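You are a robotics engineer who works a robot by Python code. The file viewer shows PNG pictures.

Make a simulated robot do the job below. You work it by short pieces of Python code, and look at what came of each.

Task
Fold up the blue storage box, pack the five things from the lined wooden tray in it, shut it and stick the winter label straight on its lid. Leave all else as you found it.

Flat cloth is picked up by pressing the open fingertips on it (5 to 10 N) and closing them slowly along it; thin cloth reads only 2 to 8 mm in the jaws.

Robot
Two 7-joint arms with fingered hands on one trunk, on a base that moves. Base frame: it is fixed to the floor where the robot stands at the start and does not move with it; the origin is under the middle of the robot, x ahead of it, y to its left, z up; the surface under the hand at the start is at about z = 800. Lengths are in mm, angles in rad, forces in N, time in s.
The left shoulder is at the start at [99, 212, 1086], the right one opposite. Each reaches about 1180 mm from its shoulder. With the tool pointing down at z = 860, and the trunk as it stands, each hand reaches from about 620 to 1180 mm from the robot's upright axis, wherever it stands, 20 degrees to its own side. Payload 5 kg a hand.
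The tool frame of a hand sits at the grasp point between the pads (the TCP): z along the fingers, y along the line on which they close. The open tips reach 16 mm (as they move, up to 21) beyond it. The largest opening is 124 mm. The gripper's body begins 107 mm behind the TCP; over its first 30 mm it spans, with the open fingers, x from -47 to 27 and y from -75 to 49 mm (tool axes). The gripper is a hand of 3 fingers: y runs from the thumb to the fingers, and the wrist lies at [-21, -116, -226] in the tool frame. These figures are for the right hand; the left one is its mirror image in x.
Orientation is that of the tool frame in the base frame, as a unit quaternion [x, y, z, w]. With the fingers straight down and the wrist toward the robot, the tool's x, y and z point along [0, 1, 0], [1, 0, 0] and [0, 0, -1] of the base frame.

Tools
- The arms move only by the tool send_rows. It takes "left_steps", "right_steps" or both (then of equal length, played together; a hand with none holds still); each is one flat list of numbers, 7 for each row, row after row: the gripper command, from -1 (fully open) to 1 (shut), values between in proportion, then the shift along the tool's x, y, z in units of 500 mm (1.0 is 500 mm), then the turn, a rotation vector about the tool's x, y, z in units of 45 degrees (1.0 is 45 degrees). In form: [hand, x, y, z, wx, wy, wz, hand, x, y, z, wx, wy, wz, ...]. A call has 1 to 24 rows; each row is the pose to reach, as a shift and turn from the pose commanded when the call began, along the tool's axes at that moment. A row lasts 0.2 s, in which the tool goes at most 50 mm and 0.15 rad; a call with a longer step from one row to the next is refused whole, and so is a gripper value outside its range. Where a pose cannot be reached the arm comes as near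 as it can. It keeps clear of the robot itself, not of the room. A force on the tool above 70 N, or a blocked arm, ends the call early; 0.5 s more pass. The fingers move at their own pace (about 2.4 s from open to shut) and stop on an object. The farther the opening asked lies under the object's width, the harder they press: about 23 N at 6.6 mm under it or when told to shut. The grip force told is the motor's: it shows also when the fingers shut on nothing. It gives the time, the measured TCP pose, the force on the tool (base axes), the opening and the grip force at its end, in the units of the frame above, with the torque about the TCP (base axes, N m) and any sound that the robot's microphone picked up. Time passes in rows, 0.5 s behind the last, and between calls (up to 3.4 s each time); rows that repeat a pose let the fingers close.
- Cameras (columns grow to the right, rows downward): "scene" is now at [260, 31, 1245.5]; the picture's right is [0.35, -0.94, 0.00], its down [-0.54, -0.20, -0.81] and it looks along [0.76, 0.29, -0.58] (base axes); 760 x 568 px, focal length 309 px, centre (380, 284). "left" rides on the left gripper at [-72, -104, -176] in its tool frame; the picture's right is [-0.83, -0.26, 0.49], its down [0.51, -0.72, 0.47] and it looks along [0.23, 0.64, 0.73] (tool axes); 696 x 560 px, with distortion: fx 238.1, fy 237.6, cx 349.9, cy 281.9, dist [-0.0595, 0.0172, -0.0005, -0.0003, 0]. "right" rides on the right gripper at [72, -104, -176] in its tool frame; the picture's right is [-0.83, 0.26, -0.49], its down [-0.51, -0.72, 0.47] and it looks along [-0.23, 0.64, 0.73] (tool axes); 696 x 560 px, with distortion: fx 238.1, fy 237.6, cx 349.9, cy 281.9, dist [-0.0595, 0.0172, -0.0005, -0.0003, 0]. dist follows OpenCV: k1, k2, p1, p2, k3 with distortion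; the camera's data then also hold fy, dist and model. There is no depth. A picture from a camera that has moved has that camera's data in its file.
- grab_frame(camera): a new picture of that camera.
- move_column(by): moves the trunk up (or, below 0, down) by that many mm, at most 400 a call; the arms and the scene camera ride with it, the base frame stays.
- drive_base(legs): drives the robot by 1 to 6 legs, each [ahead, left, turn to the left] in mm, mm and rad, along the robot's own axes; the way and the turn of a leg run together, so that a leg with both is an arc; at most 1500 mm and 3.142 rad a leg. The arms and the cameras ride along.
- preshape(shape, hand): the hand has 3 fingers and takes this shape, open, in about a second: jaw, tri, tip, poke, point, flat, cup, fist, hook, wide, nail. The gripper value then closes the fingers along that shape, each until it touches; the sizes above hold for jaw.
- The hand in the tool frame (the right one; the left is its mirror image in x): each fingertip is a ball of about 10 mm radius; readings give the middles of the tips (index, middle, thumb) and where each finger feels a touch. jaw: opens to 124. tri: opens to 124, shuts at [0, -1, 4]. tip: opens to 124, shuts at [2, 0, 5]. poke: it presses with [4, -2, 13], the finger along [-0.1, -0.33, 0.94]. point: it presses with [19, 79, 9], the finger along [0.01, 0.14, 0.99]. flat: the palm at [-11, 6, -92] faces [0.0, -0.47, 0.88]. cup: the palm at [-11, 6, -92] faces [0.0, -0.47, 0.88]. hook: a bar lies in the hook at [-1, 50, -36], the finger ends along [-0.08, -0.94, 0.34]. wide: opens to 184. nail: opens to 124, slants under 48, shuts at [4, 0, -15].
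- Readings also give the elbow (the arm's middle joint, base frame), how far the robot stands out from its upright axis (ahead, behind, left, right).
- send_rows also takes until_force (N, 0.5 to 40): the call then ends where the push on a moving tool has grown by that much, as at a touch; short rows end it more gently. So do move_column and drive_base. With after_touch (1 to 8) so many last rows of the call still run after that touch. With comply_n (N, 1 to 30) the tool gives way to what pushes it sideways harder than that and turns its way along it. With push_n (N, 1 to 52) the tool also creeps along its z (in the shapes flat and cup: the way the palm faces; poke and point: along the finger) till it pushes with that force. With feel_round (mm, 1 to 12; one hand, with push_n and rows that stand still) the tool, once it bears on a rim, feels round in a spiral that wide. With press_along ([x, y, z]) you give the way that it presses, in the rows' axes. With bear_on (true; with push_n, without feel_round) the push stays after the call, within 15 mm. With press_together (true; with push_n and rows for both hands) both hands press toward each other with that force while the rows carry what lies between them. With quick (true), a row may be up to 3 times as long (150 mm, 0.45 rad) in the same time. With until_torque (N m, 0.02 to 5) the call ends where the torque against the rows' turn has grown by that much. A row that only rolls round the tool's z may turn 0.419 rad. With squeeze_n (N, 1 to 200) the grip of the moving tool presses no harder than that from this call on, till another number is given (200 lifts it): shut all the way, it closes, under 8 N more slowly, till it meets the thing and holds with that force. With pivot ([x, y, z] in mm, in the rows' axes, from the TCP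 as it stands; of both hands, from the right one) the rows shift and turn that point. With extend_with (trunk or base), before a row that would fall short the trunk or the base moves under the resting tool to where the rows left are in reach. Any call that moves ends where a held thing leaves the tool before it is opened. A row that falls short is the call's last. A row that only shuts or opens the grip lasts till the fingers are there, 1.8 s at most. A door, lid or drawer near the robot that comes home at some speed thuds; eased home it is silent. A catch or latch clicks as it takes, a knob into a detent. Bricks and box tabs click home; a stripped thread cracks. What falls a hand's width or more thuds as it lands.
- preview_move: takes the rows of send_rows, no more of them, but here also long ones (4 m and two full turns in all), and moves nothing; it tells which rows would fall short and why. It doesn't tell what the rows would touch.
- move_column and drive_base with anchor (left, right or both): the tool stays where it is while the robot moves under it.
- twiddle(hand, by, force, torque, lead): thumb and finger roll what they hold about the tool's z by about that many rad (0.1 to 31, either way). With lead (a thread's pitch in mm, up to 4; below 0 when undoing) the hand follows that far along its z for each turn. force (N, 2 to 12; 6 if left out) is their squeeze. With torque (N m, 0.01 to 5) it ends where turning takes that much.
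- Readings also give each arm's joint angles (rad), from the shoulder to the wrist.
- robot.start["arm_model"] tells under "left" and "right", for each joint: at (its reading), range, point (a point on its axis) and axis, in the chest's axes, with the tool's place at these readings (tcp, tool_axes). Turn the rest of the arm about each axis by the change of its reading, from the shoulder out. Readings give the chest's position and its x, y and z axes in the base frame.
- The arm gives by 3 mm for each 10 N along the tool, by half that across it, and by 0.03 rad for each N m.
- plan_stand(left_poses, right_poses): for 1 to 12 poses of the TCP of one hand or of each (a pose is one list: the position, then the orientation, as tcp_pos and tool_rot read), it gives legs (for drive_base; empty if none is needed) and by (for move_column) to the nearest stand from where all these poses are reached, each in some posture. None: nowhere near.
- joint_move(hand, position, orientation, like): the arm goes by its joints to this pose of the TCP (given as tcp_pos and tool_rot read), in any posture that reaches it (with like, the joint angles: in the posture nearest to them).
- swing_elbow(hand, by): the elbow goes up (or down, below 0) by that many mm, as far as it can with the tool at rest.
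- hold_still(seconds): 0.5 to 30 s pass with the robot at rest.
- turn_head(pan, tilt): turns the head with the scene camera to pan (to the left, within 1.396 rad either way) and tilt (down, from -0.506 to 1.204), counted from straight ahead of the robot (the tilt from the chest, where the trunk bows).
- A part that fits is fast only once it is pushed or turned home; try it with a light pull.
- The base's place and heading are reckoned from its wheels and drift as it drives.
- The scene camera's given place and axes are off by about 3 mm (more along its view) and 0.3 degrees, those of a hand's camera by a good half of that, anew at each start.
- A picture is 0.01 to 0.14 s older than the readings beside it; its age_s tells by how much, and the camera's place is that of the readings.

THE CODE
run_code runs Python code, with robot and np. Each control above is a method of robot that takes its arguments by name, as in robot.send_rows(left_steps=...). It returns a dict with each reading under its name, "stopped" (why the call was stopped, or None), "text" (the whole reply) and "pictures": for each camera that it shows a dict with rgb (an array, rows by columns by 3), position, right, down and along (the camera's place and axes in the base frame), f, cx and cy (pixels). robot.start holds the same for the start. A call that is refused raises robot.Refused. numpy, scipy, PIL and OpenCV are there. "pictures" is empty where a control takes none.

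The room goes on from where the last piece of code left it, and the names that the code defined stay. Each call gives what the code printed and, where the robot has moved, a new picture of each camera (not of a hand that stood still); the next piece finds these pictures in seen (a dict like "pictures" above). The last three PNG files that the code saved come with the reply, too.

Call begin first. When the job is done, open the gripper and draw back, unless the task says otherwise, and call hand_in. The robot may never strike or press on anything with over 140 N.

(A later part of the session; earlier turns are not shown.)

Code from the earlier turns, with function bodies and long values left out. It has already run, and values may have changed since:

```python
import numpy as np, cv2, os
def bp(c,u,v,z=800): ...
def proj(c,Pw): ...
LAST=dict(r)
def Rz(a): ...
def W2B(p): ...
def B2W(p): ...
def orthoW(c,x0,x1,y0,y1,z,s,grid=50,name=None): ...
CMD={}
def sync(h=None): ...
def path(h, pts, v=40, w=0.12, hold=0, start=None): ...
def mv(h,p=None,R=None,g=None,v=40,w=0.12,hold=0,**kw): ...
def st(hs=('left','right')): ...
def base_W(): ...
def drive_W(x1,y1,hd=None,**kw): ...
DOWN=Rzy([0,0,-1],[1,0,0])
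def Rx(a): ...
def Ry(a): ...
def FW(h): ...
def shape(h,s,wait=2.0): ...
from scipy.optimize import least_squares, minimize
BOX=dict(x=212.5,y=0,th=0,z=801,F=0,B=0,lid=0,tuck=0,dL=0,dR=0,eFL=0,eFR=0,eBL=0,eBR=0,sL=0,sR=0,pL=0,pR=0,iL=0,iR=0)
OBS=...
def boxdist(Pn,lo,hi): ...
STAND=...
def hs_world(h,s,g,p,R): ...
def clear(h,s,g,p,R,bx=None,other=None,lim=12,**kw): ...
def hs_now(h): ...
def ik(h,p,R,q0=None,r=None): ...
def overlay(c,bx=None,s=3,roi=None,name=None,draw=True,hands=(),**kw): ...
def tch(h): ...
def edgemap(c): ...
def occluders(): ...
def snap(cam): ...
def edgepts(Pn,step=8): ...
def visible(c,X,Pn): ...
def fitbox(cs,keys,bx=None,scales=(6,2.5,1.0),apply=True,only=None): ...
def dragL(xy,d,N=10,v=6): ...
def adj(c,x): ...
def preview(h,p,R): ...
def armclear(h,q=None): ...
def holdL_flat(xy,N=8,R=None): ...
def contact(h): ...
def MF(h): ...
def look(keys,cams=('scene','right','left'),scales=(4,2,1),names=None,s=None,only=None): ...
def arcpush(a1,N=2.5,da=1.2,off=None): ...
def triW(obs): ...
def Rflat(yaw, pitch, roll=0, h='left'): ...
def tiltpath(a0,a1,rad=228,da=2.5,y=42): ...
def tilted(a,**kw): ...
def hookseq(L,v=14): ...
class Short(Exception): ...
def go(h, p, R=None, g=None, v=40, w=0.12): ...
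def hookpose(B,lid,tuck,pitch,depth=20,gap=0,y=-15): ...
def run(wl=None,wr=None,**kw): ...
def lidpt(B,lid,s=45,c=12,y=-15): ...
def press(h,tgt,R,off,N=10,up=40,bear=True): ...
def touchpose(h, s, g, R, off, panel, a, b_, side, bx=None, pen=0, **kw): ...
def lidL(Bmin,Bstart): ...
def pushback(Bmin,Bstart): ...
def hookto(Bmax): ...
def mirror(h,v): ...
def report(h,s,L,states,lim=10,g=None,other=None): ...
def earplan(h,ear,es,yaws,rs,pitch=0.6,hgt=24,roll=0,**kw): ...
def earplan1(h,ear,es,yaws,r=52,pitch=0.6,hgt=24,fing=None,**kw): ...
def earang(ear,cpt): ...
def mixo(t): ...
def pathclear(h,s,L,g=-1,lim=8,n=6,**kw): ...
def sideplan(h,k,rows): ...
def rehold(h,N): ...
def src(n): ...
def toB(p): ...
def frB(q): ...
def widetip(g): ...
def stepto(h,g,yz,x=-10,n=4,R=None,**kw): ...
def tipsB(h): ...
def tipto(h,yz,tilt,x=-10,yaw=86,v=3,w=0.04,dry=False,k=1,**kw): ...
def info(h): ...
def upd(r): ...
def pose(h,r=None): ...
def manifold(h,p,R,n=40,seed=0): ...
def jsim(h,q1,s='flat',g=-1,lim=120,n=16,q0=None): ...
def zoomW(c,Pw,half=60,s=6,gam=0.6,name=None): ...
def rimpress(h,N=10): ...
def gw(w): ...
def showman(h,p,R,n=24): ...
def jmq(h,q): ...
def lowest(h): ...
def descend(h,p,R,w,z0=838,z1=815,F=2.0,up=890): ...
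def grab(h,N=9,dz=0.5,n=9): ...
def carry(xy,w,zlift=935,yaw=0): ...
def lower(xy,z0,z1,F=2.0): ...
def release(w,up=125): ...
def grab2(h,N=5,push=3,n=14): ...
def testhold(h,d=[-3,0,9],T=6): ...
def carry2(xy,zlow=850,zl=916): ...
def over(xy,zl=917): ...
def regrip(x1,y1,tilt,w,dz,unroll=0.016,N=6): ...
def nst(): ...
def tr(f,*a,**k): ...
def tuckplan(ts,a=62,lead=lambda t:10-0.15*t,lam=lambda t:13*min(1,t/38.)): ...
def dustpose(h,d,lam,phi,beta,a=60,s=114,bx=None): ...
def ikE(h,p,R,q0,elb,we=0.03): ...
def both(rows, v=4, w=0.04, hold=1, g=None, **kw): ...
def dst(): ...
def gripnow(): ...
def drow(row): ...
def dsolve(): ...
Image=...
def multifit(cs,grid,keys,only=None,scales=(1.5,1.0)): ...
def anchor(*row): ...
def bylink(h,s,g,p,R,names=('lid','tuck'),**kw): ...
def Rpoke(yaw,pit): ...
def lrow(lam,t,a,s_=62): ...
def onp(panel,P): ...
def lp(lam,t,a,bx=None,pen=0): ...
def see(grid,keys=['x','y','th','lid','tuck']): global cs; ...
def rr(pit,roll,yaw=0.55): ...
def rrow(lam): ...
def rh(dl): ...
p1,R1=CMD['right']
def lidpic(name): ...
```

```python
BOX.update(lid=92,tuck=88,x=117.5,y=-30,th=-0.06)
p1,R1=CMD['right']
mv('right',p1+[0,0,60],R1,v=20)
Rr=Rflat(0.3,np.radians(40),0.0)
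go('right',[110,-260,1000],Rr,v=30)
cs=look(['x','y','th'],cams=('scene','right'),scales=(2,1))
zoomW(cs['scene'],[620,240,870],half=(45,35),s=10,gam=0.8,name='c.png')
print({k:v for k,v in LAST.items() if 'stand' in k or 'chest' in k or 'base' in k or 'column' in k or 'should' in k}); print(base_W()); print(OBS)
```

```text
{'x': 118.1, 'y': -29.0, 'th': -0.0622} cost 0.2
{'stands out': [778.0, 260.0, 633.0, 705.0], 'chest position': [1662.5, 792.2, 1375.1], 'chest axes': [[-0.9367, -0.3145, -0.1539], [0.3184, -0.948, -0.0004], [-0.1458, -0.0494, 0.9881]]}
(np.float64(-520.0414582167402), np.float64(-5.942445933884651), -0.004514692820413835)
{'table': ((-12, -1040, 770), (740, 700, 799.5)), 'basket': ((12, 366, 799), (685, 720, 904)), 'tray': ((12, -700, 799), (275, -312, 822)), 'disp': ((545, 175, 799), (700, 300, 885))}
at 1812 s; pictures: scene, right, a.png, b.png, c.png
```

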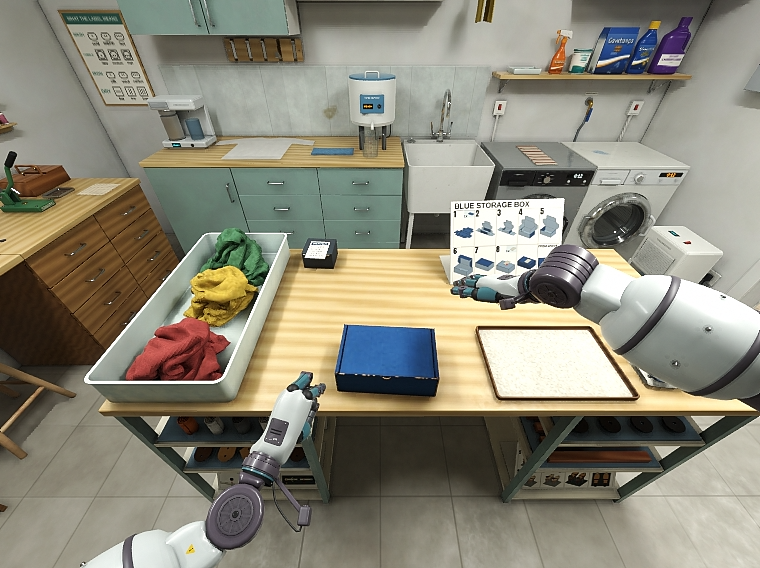

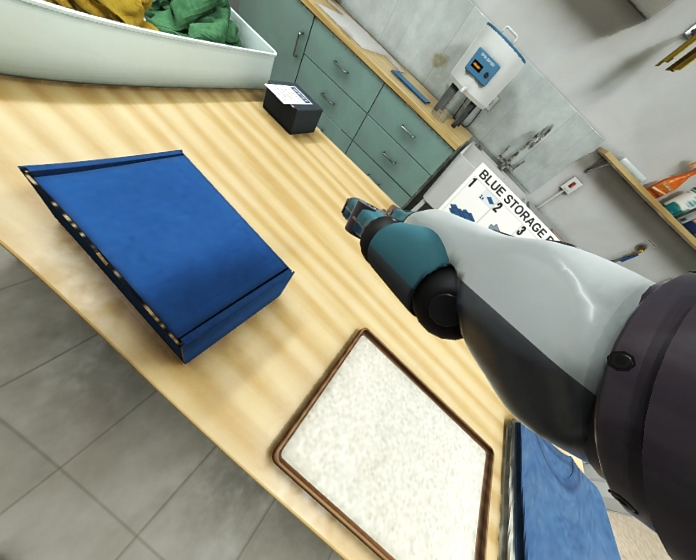

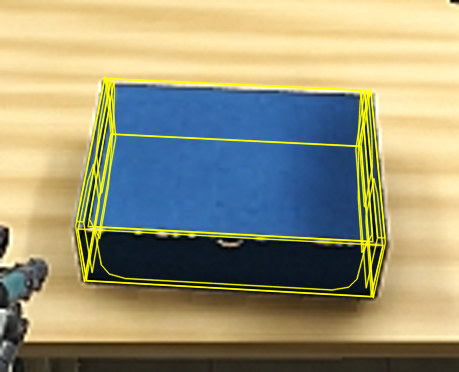

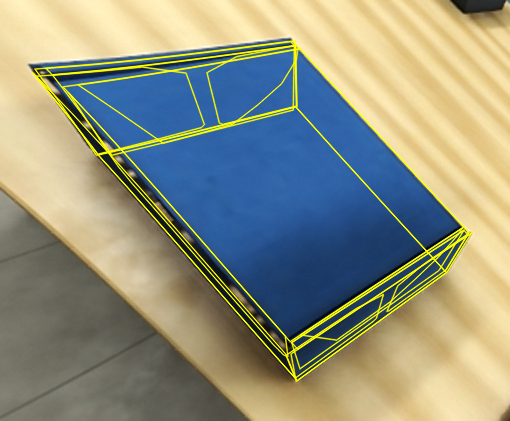

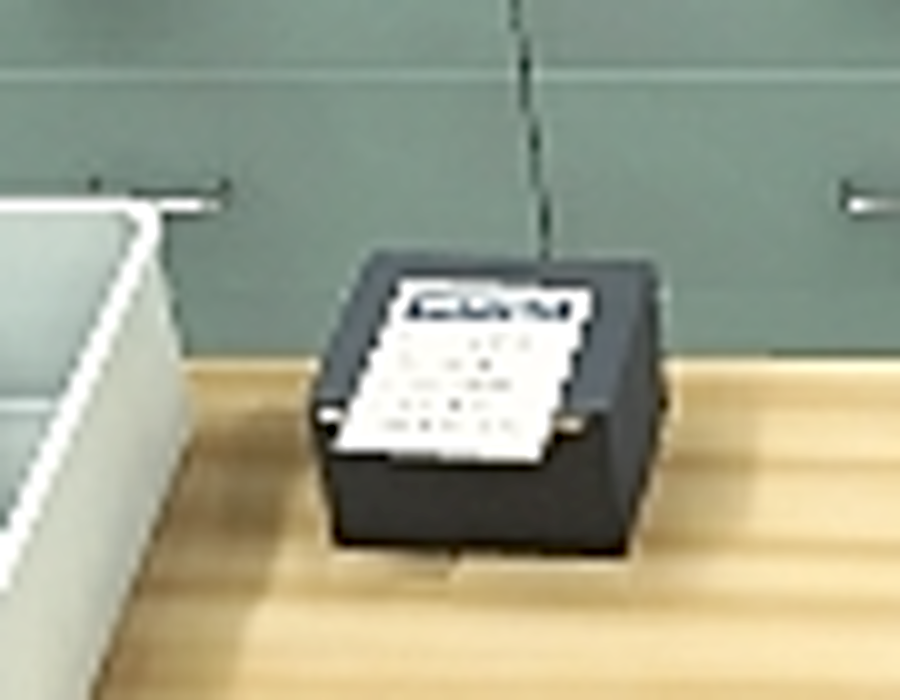

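```python
def Rp(pit,yaw=0): return Rz(yaw)@Ry(-np.radians(90-pit))@DOWN
print(pathclear('left','poke',[CMD['left'],(np.array([10,200,990.]),Rp(38,-0.1)),(np.array([200,225,1000.]),Rp(38))],lim=40))
mv('left',[10,200,990],Rp(38,-0.1),v=25); go('left',[200,225,1000],Rp(38),v=35)
shape('left','jaw',1.0)
Rr=Rp(75,0.35)
go('right',[260,-120,1030],Rr,v=30)
r=upd(robot.move_column(by=-130,anchor='both')); print(r['stopped']); sync(); st()
print(B2W(np.array(LAST['chest position'])),LAST['stands out'],np.round(LAST['left_joint angles'],2),np.round(LAST['right_joint angles'],2))
for h,p,R in (('left',[570,238,880],Rp(38)),('right',[470,90,990],Rp(75,0.35)),('right',[500,130,980],Rp(70,0.35))):
    q,e,el,wr=ik(h,np.array(p,float),R); print(h,p,round(e,1),np.round(q,2),np.round(el),np.round(wr),armclear(h,q))
```

```text
{}
None
left: p=[ 200.3  224.9 1000.5] err=0.0/0.000 z=[0.79, -0.0, -0.61] y=[0.61, 0.0, 0.79] F=[-0.1  0.  -0.7] w=117.3 gf=0.1 jaw elb=[-337.6  565.4  933.8]
right: p=[ 259.2 -120.8 1029.7] err=0.0/0.000 z=[0.25, 0.09, -0.96] y=[0.91, 0.33, 0.26] F=[ 0.3 -0.6 -0.9] w=0.0 gf=0.2 flat elb=[-137.  -517.1 1030.3]
[-465.7   -6.6 1242.9] [916.0, 261.0, 664.0, 604.0] [ 0.7  0.9 -0.5  2.3 -0.4 -0.9  1.2] [ 1.4  0.7 -0.8  2.   0.7 -1.3  0.6]
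left [570, 238, 880] 0.0 [ 1.2  0.4 -0.5  1.1 -0.6 -0.3  1.2] [-112.  355.  924.] [321. 259. 928.] {'table': 61, 'basket': -21}
right [470, 90, 990] 0.0 [ 1.6  0.2 -0.9  1.2  0.6 -1.1  0.5] [  -4. -271. 1063.] [ 317.   12. 1178.] {}
right [500, 130, 980] 0.0 [ 1.6  0.1 -1.   1.1  0.5 -0.9  0.5] [  -1. -232. 1064.] [ 333.   46. 1152.] {}
at 1823 s; pictures: scene, right, left
```

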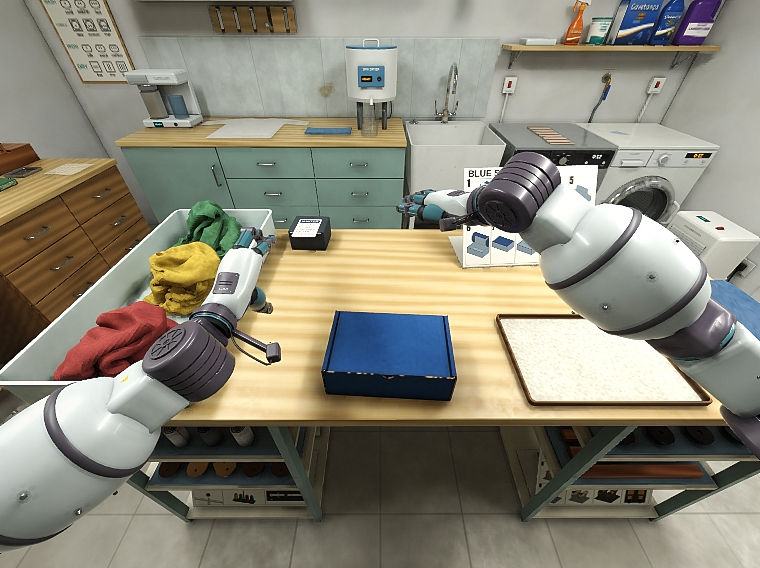

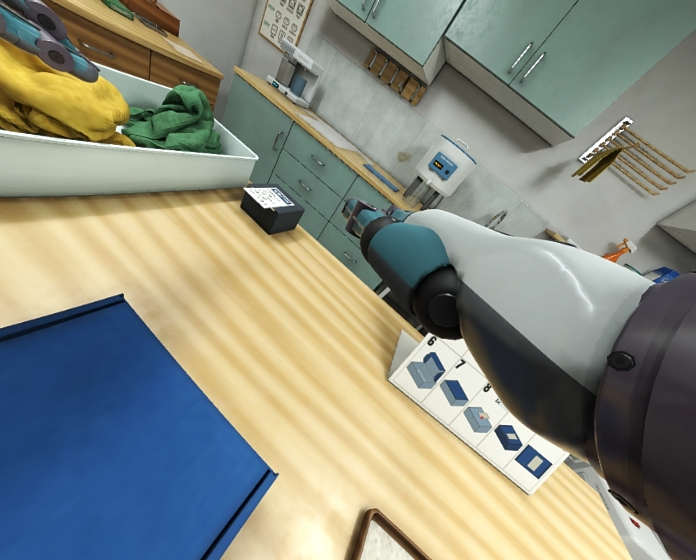

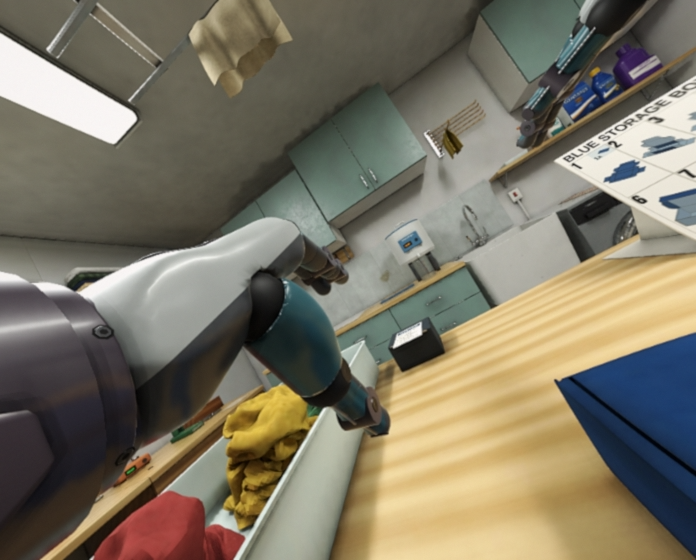

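```python
Rr=Rp(82,0.5); pr=np.array([500,110,940.])
q,e,el,wr=ik('right',pr,Rr); print(e,np.round(q,2),el,wr,armclear('right',q),pathclear('right','flat',[CMD['right'],(pr,Rr)],lim=50))
go('right',pr,Rr,v=25); st()
cR1=snap('right'); cS1=snap('scene'); cL1=snap('left')
zoomW(cR1,[610,240,870],half=(90,80),s=6,gam=0.7,name='a.png')
zoomW(cS1,[610,240,870],half=(45,35),s=10,gam=0.7,name='b.png')
print(proj(cR1,W2B(np.array([[610,240,870.]]))),proj(cS1,W2B(np.array([[610,240,870.]]))))
```

```text
0.016978992964549054 [ 1.7  0.  -0.9  0.8  0.8 -1.   0.1] [   7.5 -207.8 1087.3] [ 382.    21.2 1147.2] {} {}
left: p=[ 201.   225.7 1000.4] err=1.1/0.003 z=[0.79, -0.01, -0.61] y=[0.61, 0.0, 0.79] F=[-0.4 -0.1 -0.3] w=117.4 gf=0.2 jaw elb=[-334.8  560.3  930. ]
right: p=[499.7 109.8 943. ] err=3.0/0.004 z=[0.12, 0.07, -0.99] y=[0.87, 0.48, 0.14] F=[0.1 0.2 0.2] w=0.0 gf=0.0 flat elb=[   6.5 -210.5 1090.2]
[[312.5 249.1]] [[305.6 227.5]]
at 1829 s; pictures: scene, right, a.png, b.png
```

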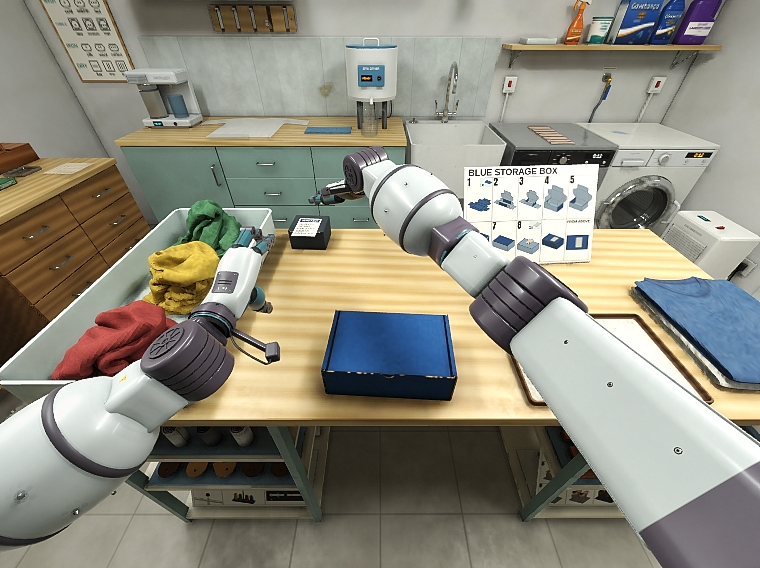

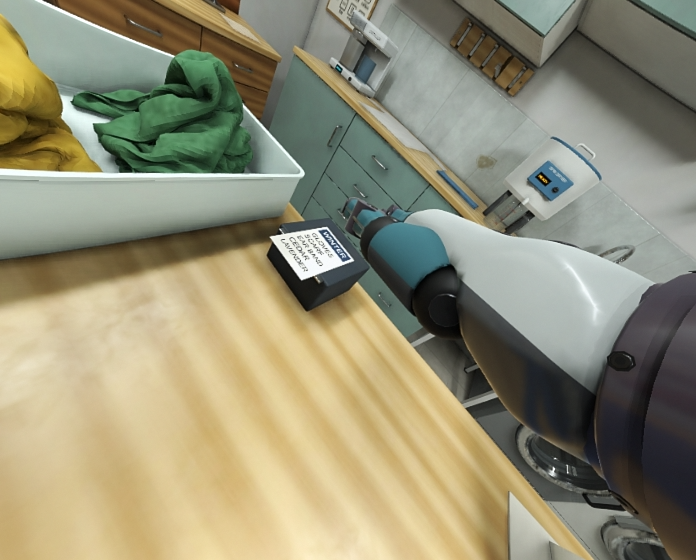

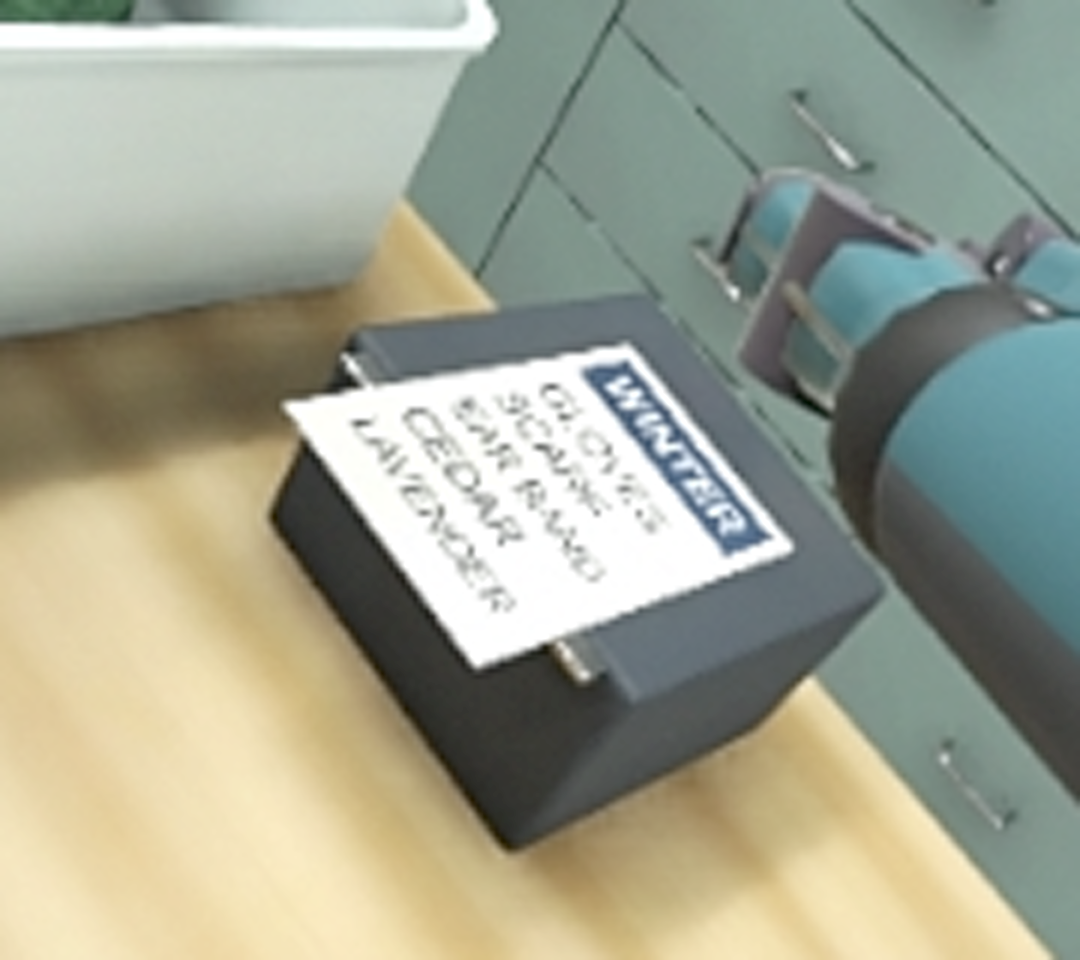

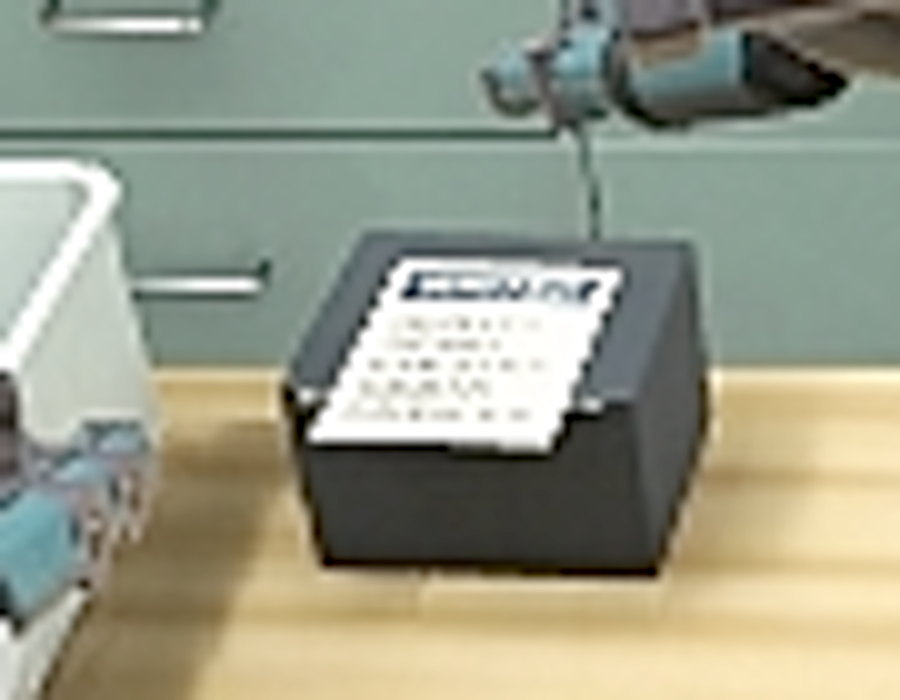

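```python
A=dict(nl=(282,404),fl=(630,343),fr=(795,550),nr=(478,669),bFL=(268,516),bFR=(510,853),tFR=(636,702),tFL=(356,332),tBL=(652,296),tBR=(885,590))
S_=dict(nl=(304,441),fl=(398,258),fr=(624,267),nr=(551,451),bFL=(321,567),bFR=(660,577),tFR=(637,397),tFL=(281,387),tBL=(362,230),tBR=(693,240))
LB={}
for k in A:
    ua=(222+A[k][0]/6,169+A[k][1]/6); us=(260+S_[k][0]/10,192+S_[k][1]/10)
    f=lambda P:np.r_[proj(cR1,W2B(P[None]))[0]-ua,proj(cS1,W2B(P[None]))[0]-us]
    s=least_squares(f,np.array([600,240,870.])); LB[k]=s.x; print(k,np.round(s.x,1),np.round(s.fun,1))
```

```text
nl [558.3 280.7 869.2] [ 0.   0.2 -0.3 -0.2]
fl [673.1 271.9 873.3] [-0.   0.2 -0.2 -0.2]
fr [675.5 194.6 868. ] [ 0.1  0.2 -0.5 -0.1]
nr [558.4 202.2 865. ] [ 0.1  0.2 -0.5 -0.1]
bFL [589.4 295.  799.8] [ 0.   0.2 -0.4 -0.3]
bFR [585.8 176.9 797.1] [ 0.   0.  -0.1 -0. ]
tFR [589.2 177.8 866.4] [ 0.1  0.1 -0.3 -0. ]
tFL [590.5 295.5 870.9] [-0.   0.3 -0.4 -0.4]
tBL [712.6 294.2 863.5] [-0.   0.2 -0.2 -0.3]
tBR [703.2 173.  863.5] [ 0.   0.  -0.1  0. ]
at 1829 s; pictures: none, as the robot has not moved
```

```python
for z in (865,868,871):
    P={k:B2W(bp(cR1,222+A[k][0]/6,169+A[k][1]/6,z)) for k in ('nl','fl','fr','nr')}
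    P2={k:B2W(bp(cS1,260+S_[k][0]/10,192+S_[k][1]/10,z)) for k in ('nl','fl','fr','nr')}
    for Q in (P,P2): print(z,{k:np.round(v[:2],1).tolist() for k,v in Q.items()},'L',np.round([np.linalg.norm(Q['fl']-Q['nl']),np.linalg.norm(Q['fr']-Q['nr'])],1),'W',np.round([np.linalg.norm(Q['nl']-Q['nr']),np.linalg.norm(Q['fl']-Q['fr'])],1))
orthoW(cR1,520,740,140,340,868,4,20,'a.png')
for pit in (38,45,52):
  for yaw in (-0.04,):
    R=Rp(pit,yaw); p=np.array([566,240,868.])
    print(pit); showman('left',p,R,30)
```

```text
865 {'nl': [562.1, 284.0], 'fl': [685.1, 278.0], 'fr': [679.7, 196.1], 'nr': [558.4, 202.5]} L [123.1 121.4] W [81.6 82.1]
865 {'nl': [563.5, 281.7], 'fl': [686.8, 275.3], 'fr': [680.3, 194.0], 'nr': [557.4, 200.4]} L [123.5 123.1] W [81.5 81.5]
868 {'nl': [559.5, 281.8], 'fl': [680.8, 275.9], 'fr': [675.6, 195.0], 'nr': [555.8, 201.3]} L [121.5 119.9] W [80.5 81.1]
868 {'nl': [558.6, 280.1], 'fl': [681.2, 273.7], 'fr': [674.8, 192.8], 'nr': [552.6, 199.3]} L [122.8 122.4] W [81.  81.1]
871 {'nl': [556.8, 279.6], 'fl': [676.6, 273.8], 'fr': [671.4, 193.9], 'nr': [553.2, 200.2]} L [120.  118.3] W [79.5 80. ]
871 {'nl': [553.7, 278.4], 'fl': [675.6, 272.1], 'fr': [669.2, 191.7], 'nr': [547.7, 198.1]} L [122.1 121.7] W [80.6 80.6]
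38
[566. 240. 868.]
    [1.38, 0.52, -0.96, 1.06, -0.81, -0.37, 1.79] elb [-96.0, 415.0, 978.0] m 0.92 {'table': 51, 'basket': -16}
    [1.58, 0.58, -1.38, 1.06, -0.78, -0.51, 2.11] elb [-72.0, 439.0, 1043.0] m 0.89 {'table': 51, 'basket': 2}
    [1.54, 0.58, -1.31, 1.06, 2.35, 0.48, -1.08] elb [-76.0, 437.0, 1031.0] m 0.52 {'table': 51, 'basket': -1}
    [1.63, 0.59, -1.49, 1.06, 2.37, 0.54, -0.97] elb [-65.0, 441.0, 1059.0] m 0.49 {'table': 51, 'basket': 5}
45
[566. 240. 868.]
    [1.66, 0.6, -1.48, 1.08, -0.46, -0.47, 1.9] elb [-62.0, 445.0, 1072.0] m 1.0 {'table': 81, 'basket': 25}
    [1.45, 0.54, -1.04, 1.08, -0.38, -0.39, 1.46] elb [-86.0, 425.0, 1002.0] m 0.94 {'table': 81, 'basket': 7}
    [1.75, 0.6, -1.67, 1.08, 2.67, 0.51, -1.09] elb [-51.0, 445.0, 1102.0] m 0.19 {'table': 81, 'basket': 30}
    [1.42, -0.35, 0.97, 1.08, -2.7, 0.59, 1.76] elb [-67.0, 68.0, 973.0] m 0.05 {'table': 81, 'basket': 39}
52
[566. 240. 868.]
    [1.51, 0.55, -1.09, 1.08, -0.01, -0.43, 1.17] elb [-74.0, 428.0, 1024.0] m 0.95 {'basket': 31}
    [1.51, 0.55, -1.09, 1.08, -0.01, -0.43, 1.16] elb [-74.0, 427.0, 1024.0] m 0.95 {'basket': 31}
at 1829 s; pictures: a.png
```

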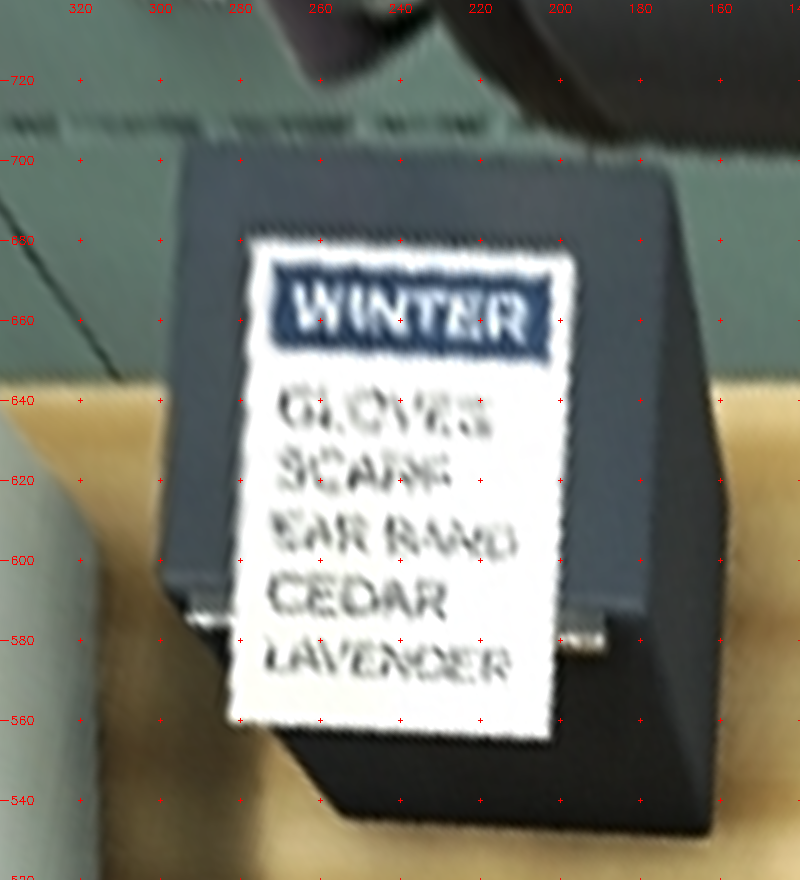

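```python
T,poly=STAND; print(np.round([(T@np.array([a,b,0,1.]))[:3] for a,b in poly]))
cS=cS1
for u in ((577,242),(528,243)):
    o=B2W(np.array(cS['position'])); d=B2W(bp(cS,*u,800))-o; t=((T[:3,3]-o)@T[:3,2])/(d@T[:3,2]); print(o+d*t)
R2=Rp(80,0.0); 
for p in ([380,-600,900],[390,-560,880],[370,-620,870]):
    p=np.array(p,float); q,e,el,wr=ik('right',p,R2); print(p,round(e,1),np.round(q,2),np.round(el),armclear('right',q),clear('right','fist',-1,p,R2,lim=120),clear('right','flat',-1,p,R2,lim=120))
```

```text
[[ 527. -699.  800.]
 [ 674. -687. 1067.]
 [ 639. -258. 1067.]
 [ 493. -271.  800.]]
[ 551.4 -652.8  850.6]
[ 540.  -487.4  854. ]
[ 380. -600.  900.] 0.0 [ 1.3  1.  -0.7  1.2  1.1 -0.9  0. ] [-214. -599. 1062.] {} {'table': (110.3, 'th2'), 'tray': (115.2, 'th2')} {'stand': (73.7, 'mid3')}
[ 390. -560.  880.] 0.0 [ 1.3  0.9 -0.7  1.2  1.  -0.9  0.1] [-205. -588. 1050.] {} {'table': (90.3, 'th2'), 'tray': (107.4, 'th2')} {'stand': (52.5, 'mid3'), 'table': (116.7, 'mid3')}
[ 370. -620.  870.] 0.0 [ 1.3  1.  -0.6  1.2  1.1 -0.8 -0. ] [-224. -602. 1055.] {} {'table': (80.3, 'th2'), 'tray': (86.0, 'th2')} {'stand': (69.4, 'mid3'), 'table': (106.7, 'mid3')}
at 1829 s; pictures: none, as the robot has not moved
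```

```python
L=[CMD['right'],(np.array([330,-60,990.]),Rp(80,0.3)),(np.array([290,-400,980.]),Rp(80,0.0)),(np.array([330,-670,930.]),Rp(80,-0.1)),(np.array([385,-680,885.]),Rp(80,-0.1))]
print(pathclear('right','flat',L,lim=90)); q=None
for p,R in L[1:]:
    q,e,el,wr=ik('right',p,R,q); print(round(e,1),np.round(q,2),np.round(el),armclear('right',q))
run(wr=path('right',L[1:],v=35,hold=2))
c=snap('right'); cSheet=c
def sheet(c,a0,a1,b0,b1,s,name):
    T,poly=STAND; P=np.array([(T@np.array([a,b,0,1.]))[:3] for a,b in poly]); O=P[2]; ex=(P[1]-P[2])/np.linalg.norm(P[1]-P[2]); ey=(P[3]-P[2])/np.linalg.norm(P[3]-P[2])
    a,b=np.meshgrid(np.arange(a0,a1,1/s),np.arange(b0,b1,1/s)); X=O+a.reshape(-1,1)*ex+b.reshape(-1,1)*ey
    uv=(proj(c,W2B(X))-0.5).reshape(*a.shape,2).astype(np.float32); im=cv2.remap(c['rgb'],uv[...,0],uv[...,1],cv2.INTER_LANCZOS4); Image.fromarray(im).save(name); return im
im=sheet(c,160,440,150,310,4.5,'a.png')
```

```text
{'stand': (70.7, 'mid3')}
0.0 [ 1.5  0.5 -0.8  1.7  0.6 -1.3  0.6] [ -80. -425. 1008.] {}
0.0 [ 1.2  1.  -0.6  1.8  0.8 -1.2  0.6] [-242. -610. 1052.] {}
0.0 [ 1.2  1.1 -0.5  1.3  1.1 -0.9  0.1] [-260. -627. 1069.] {}
0.0 [ 1.3  0.9 -0.5  1.   1.1 -0.9 -0.1] [-200. -586. 1053.] {}
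at 1838 s; pictures: scene, right, a.png
```

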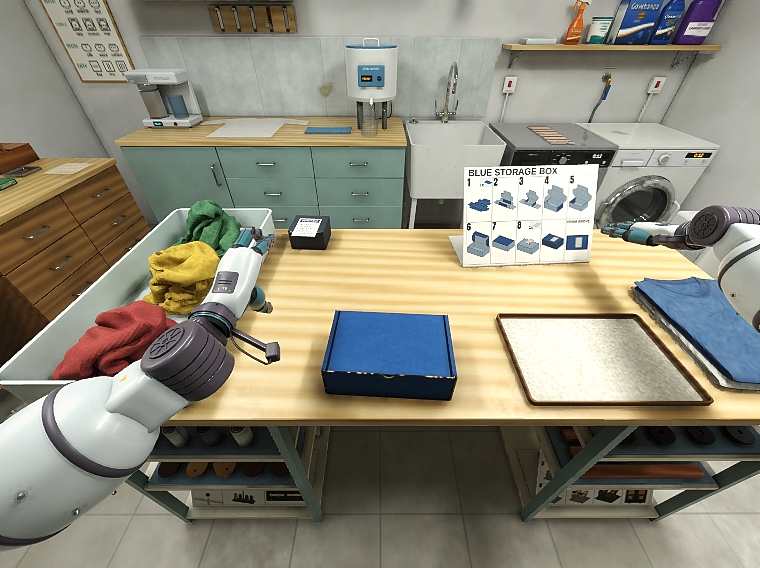

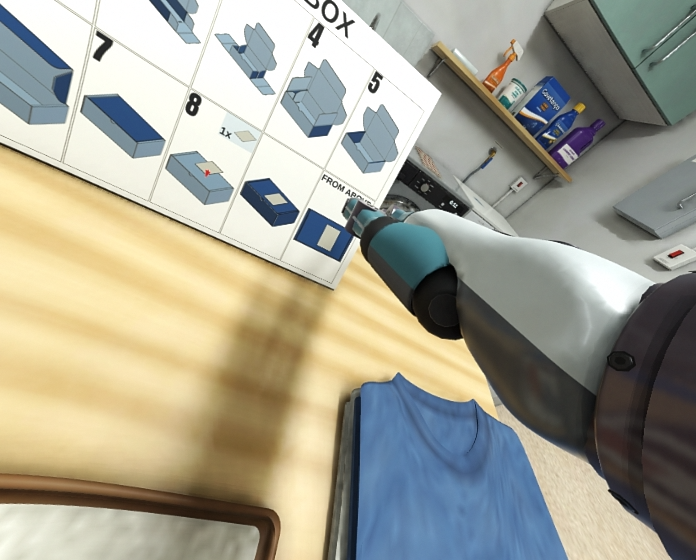

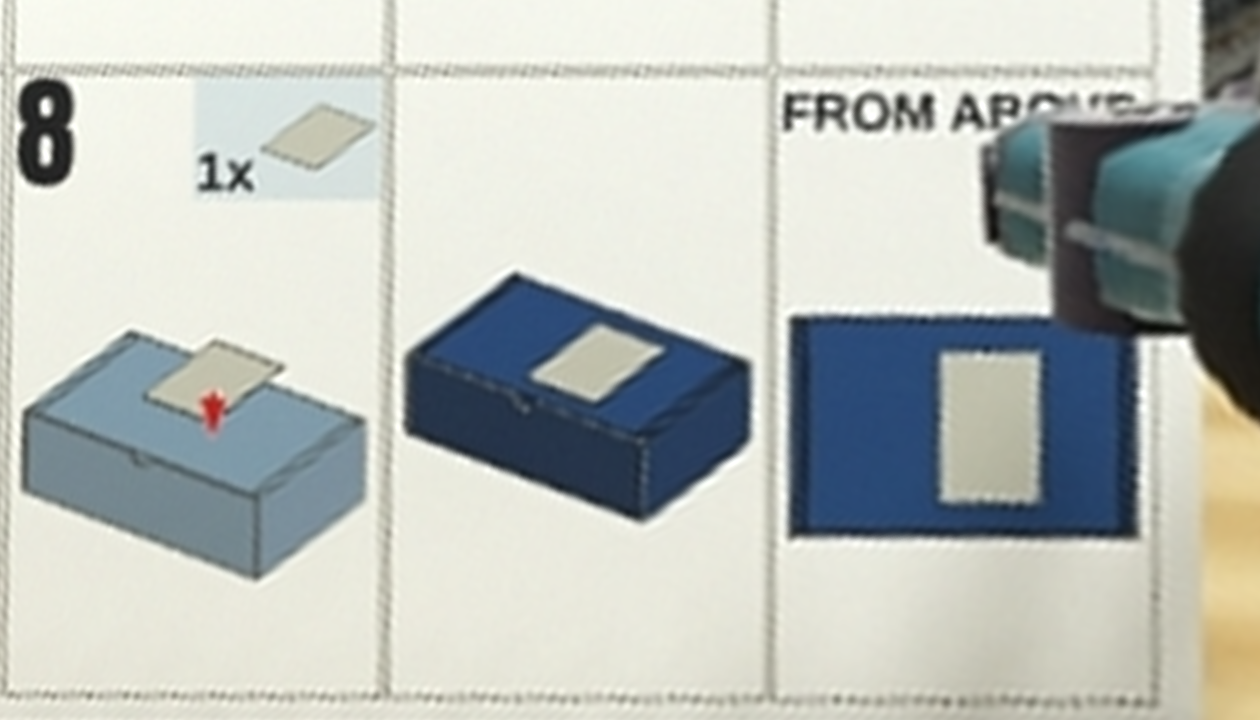

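```python
Rv=Rp(80,0.65); pv=np.array([480,20,930.])
L=[CMD['right'],(np.array([320,-660,940.]),Rp(80,-0.1)),(np.array([290,-400,980.]),Rp(80,0.0)),(np.array([340,-100,990.]),Rp(80,0.4)),(pv,Rv)]
q=None
for p,R in L[1:]:
    q,e,el,wr=ik('right',p,R,q); print(round(e,1),np.round(q,2),np.round(el),armclear('right',q))
run(wr=path('right',L[1:],v=35,hold=2))
RK=Rp(36,-0.051); pK=np.array([568,241,876.])
for elb in ([-330,400,850],[-330,300,830],[-330,230,830]):
    q,e,el=ikE('left',*CMD['left'],np.array(LAST['left_joint angles']),elb); print('start',np.round(q,2),np.round(el),round(e,1))
    for p in ([300,230,990],[400,240,960],[480,246,900],[530,243,880],pK,pK+[-10,0,80]):
        q,e,el,wr=ik('left',np.array(p,float),RK,q); print('  ',p,round(e,1),np.round(q,2),np.round(el),armclear('left',q))
```

```text
0.0 [ 1.2  1.1 -0.6  1.3  1.1 -0.9  0.1] [-274. -640. 1091.] {}
0.0 [ 1.3  1.  -0.6  1.8  0.8 -1.2  0.6] [-243. -614. 1061.] {}
0.0 [ 1.5  0.6 -0.8  1.7  0.8 -1.2  0.4] [ -91. -462. 1027.] {}
0.0 [ 1.6  0.2 -0.9  1.   0.9 -1.  -0.1] [ -12. -297. 1051.] {}
start [ 0.6  0.5 -0.2  2.3 -0.2 -0.8  0.6] [-377.  429.  811.] 0.1
   [300, 230, 990] 0.0 [ 0.7  0.5 -0.2  2.  -0.1 -0.7  0.6] [-308.  428.  828.] {'basket': 43}
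   [400, 240, 960] 0.0 [ 0.9  0.5 -0.3  1.8 -0.1 -0.5  0.6] [-243.  403.  843.] {'table': 61, 'basket': -10}
   [480, 246, 900] 0.0 [ 1.   0.4 -0.3  1.4 -0.2 -0.3  0.6] [-196.  363.  853.] {'table': 25, 'basket': -21}
   [530, 243, 880] 0.0 [ 1.1  0.3 -0.3  1.2 -0.2 -0.2  0.6] [-156.  335.  871.] {'table': 22, 'basket': -12}
   [568. 241. 876.] 0.0 [ 1.2  0.2 -0.3  1.1 -0.2 -0.1  0.6] [-122.  315.  895.] {'table': 36, 'basket': -2}
   [558. 241. 956.] 0.0 [ 1.2  0.3 -0.4  1.2 -0.1 -0.3  0.6] [-119.  351.  911.] {'table': 66, 'basket': -16}
start [ 0.5  0.2 -0.   2.3 -0.  -0.8  0.2] [-386.  316.  767.] 0.1
   [300, 230, 990] 0.0 [ 0.7  0.3 -0.1  2.   0.1 -0.7  0.2] [-314.  334.  787.] {'table': 92, 'basket': 54}
   [400, 240, 960] 0.0 [ 0.8  0.3 -0.1  1.8  0.1 -0.5  0.2] [-247.  329.  812.] {'table': 47, 'basket': 12}
   [480, 246, 900] 0.0 [ 1.   0.2 -0.1  1.4  0.1 -0.3  0.2] [-198.  317.  835.] {'table': 15, 'basket': 2}
   [530, 243, 880] 0.0 [ 1.1  0.2 -0.2  1.2  0.1 -0.2  0.2] [-157.  305.  861.] {'table': 15, 'basket': 7}
   [568. 241. 876.] 0.0 [ 1.2  0.2 -0.2  1.1  0.1 -0.1  0.2] [-123.  297.  888.] {'table': 31, 'basket': 11}
   [558. 241. 956.] 0.0 [ 1.2  0.2 -0.2  1.2  0.1 -0.3  0.2] [-121.  311.  894.] {'table': 52, 'basket': 4}
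start [ 0.6  0.   0.1  2.3  0.1 -0.8 -0. ] [-382.  229.  755.] 0.1
   [300, 230, 990] 0.0 [ 0.7  0.1  0.1  2.   0.2 -0.7 -0.1] [-311.  259.  773.] {'table': 86, 'basket': 65}
   [400, 240, 960] 0.0 [ 0.8  0.1  0.   1.8  0.2 -0.5 -0.1] [-245.  268.  800.] {'table': 41, 'basket': 32}
   [480, 246, 900] 0.0 [ 1.   0.2 -0.   1.4  0.3 -0.3 -0.1] [-198.  280.  827.] {'table': 10, 'basket': 21}
   [530, 243, 880] 0.0 [ 1.1  0.2 -0.1  1.2  0.3 -0.2 -0.1] [-158.  281.  855.] {'table': 12, 'basket': 22}
   [568. 241. 876.] 0.0 [ 1.2  0.2 -0.1  1.1  0.3 -0.1 -0.1] [-123.  283.  885.] {'table': 28, 'basket': 21}
   [558. 241. 956.] 0.0 [ 1.2  0.2 -0.1  1.2  0.3 -0.3 -0.1] [-121.  277.  886.] {'table': 46, 'basket': 26}
at 1848 s; pictures: scene, right
```

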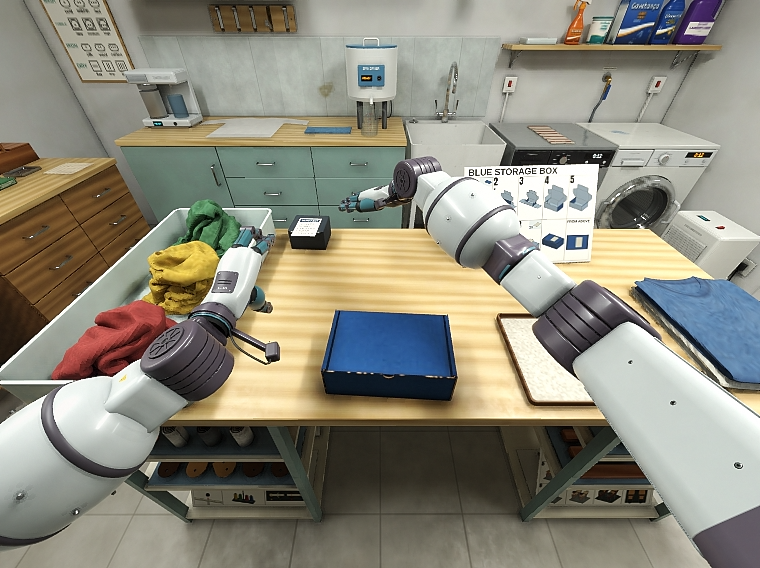

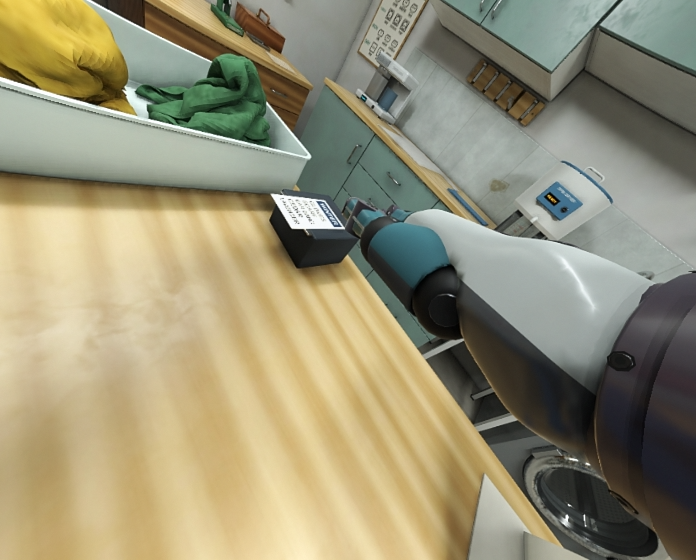

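```python
print(lowest('left'),lowest('right'),LAST['stands out'])
r=drive_W(-520,-156); st()
for psi in (0.0,0.15):
  for pit in (36,42):
    RK=Rp(pit,-0.051)@Ry(-psi); print('psi',psi,'pit',pit,RK[:,2]); q=None
    for p in ([300,170,1000],[400,220,960],[480,240,900],[530,243,880],pK,pK+[-10,0,80]):
        q,e,el,wr=ik('left',np.array(p,float),RK,q); print('  ',p,round(e,1),np.round(q,2).tolist(),np.round(el),armclear('left',q),clear('left','jaw',0.5,np.array(p,float),RK,lim=45))
```

```text
[1052.3, 1053.3, 941.5] [982.7, 979.1, 1003.1] [1126.0, 262.0, 665.0, 395.0]
None [-520.445, -156.437, -0.004] [1126.0, 262.0, 665.0, 394.0]
left: p=[ 203.1   75.4 1000.2] err=0.0/0.000 z=[0.79, -0.0, -0.61] y=[0.61, 0.0, 0.79] F=[-0.3  0.2 -0.3] w=117.4 gf=0.1 jaw elb=[-335.   413.1  930.2]
right: p=[ 480.3 -132.2  932.6] err=0.0/0.000 z=[0.14, 0.1, -0.99] y=[0.79, 0.59, 0.17] F=[ 0.1 -0.1 -0.3] w=0.0 gf=0.1 flat elb=[  -9.4 -456.2 1061.3]
psi 0.0 pit 36 [ 0.8 -0.  -0.6]
   [300, 170, 1000] 0.0 [0.82, 0.96, -0.45, 2.02, -0.28, -0.61, 1.24] [-318.  439.  969.] {'basket': 98} {}
   [400, 220, 960] 0.0 [0.97, 0.85, -0.5, 1.68, -0.3, -0.39, 1.22] [-263.  406.  955.] {'basket': 32} {}
   [480, 240, 900] 0.0 [1.07, 0.68, -0.48, 1.33, -0.39, -0.17, 1.19] [-207.  343.  927.] {'table': 68, 'basket': 0} {'basket': (30.0, 'drum')}
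   [530, 243, 880] 0.0 [1.16, 0.56, -0.46, 1.11, -0.44, -0.06, 1.15] [-162.  299.  928.] {'table': 54, 'basket': 14} {'basket': (19.9, 'drum'), 'disp': (2.3, 'mid3')}
   [568. 241. 876.] 0.0 [1.25, 0.48, -0.43, 0.93, -0.48, 0.03, 1.11] [-123.  265.  942.] {'table': 50, 'basket': 27} {'table': (42.2, 'th3'), 'basket': (21.0, 'drum'), 'disp': (-20.8, 'th3')}
   [558. 241. 956.] 0.0 [1.32, 0.64, -0.65, 1.11, -0.29, -0.14, 1.16] [-131.  325.  986.] {'basket': 37} {'disp': (36.7, 'th3')}
psi 0.0 pit 42 [ 0.7 -0.  -0.7]
   [300, 170, 1000] 0.0 [0.91, 1.01, -0.52, 2.03, -0.09, -0.68, 1.14] [-304.  452.  996.] {} {}
   [400, 220, 960] 0.0 [1.05, 0.91, -0.6, 1.69, -0.06, -0.46, 1.08] [-252.  422.  985.] {'basket': 51} {}
   [480, 240, 900] 0.0 [1.16, 0.76, -0.64, 1.35, -0.11, -0.27, 1.05] [-196.  370.  965.] {'basket': 10} {'basket': (44.6, 'drum'), 'disp': (43.2, 'mid3')}
   [530, 243, 880] 0.0 [1.25, 0.66, -0.67, 1.13, -0.13, -0.16, 1.02] [-153.  333.  968.] {'table': 80, 'basket': 13} {'basket': (30.1, 'drum'), 'disp': (0.2, 'mid3')}
   [568. 241. 876.] 0.0 [1.34, 0.59, -0.71, 0.95, -0.13, -0.09, 1.01] [-116.  302.  982.] {'table': 76, 'basket': 31} {'table': (43.7, 'th3'), 'basket': (29.8, 'drum'), 'disp': (-18.4, 'th3')}
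   [558. 241. 956.] 0.0 [1.43, 0.71, -0.85, 1.12, 0.03, -0.22, 1.02] [-123.  348. 1027.] {'basket': 62} {'disp': (38.3, 'th3')}
psi 0.15 pit 36 [ 0.8 -0.2 -0.6]
   [300, 170, 1000] 0.0 [0.8, 1.0, -0.42, 1.97, -0.21, -0.43, 1.31] [-327.  451.  981.] {'basket': 84} {}
   [400, 220, 960] 0.0 [0.99, 0.89, -0.52, 1.62, -0.21, -0.21, 1.28] [-265.  418.  970.] {'basket': 24} {}
   [480, 240, 900] 0.0 [1.11, 0.72, -0.54, 1.27, -0.27, -0.01, 1.22] [-203.  359.  947.] {'table': 71, 'basket': -15} {'basket': (0.6, 'drum'), 'disp': (43.6, 'mid3')}
   [530, 243, 880] 0.0 [1.22, 0.62, -0.56, 1.03, -0.29, 0.11, 1.18] [-154.  318.  952.] {'table': 51, 'basket': -8} {'basket': (-12.0, 'drum'), 'disp': (1.0, 'mid3')}
   [568. 241. 876.] 0.0 [1.32, 0.54, -0.57, 0.83, -0.31, 0.19, 1.16] [-113.  284.  969.] {'table': 47, 'basket': -7} {'table': (42.3, 'th3'), 'basket': (-11.1, 'drum'), 'disp': (-20.7, 'th3')}
   [558. 241. 956.] 0.0 [1.38, 0.68, -0.75, 1.03, -0.22, 0.04, 1.27] [-126.  339. 1008.] {'basket': 39} {'disp': (36.8, 'th3')}
psi 0.15 pit 42 [ 0.7 -0.2 -0.7]
   [300, 170, 1000] 0.0 [0.91, 1.07, -0.52, 1.98, -0.01, -0.5, 1.23] [-314.  467. 1017.] {} {}
   [400, 220, 960] 0.0 [1.1, 0.97, -0.67, 1.63, 0.04, -0.29, 1.15] [-254.  439. 1010.] {'basket': 51} {}
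   [480, 240, 900] 0.0 [1.22, 0.82, -0.76, 1.29, 0.01, -0.1, 1.11] [-192.  388.  992.] {'table': 97, 'basket': 9} {'basket': (18.9, 'drum'), 'disp': (41.1, 'mid3')}
   [530, 243, 880] 0.0 [1.33, 0.72, -0.83, 1.05, 0.01, 0.01, 1.11] [-145.  351.  998.] {'table': 77, 'basket': 2} {'basket': (1.4, 'drum'), 'disp': (-1.3, 'mid3')}
   [568. 241. 876.] 0.0 [1.43, 0.64, -0.89, 0.86, -0.0, 0.09, 1.12] [-106.  317. 1013.] {'table': 73, 'basket': 2} {'table': (43.7, 'th3'), 'basket': (0.1, 'drum'), 'disp': (-18.3, 'th3')}
   [558. 241. 956.] 0.0 [1.53, 0.76, -1.04, 1.04, 0.09, -0.03, 1.19] [-117.  363. 1060.] {'basket': 62} {'disp': (38.3, 'th3')}
at 1852 s; pictures: scene, right, left
```

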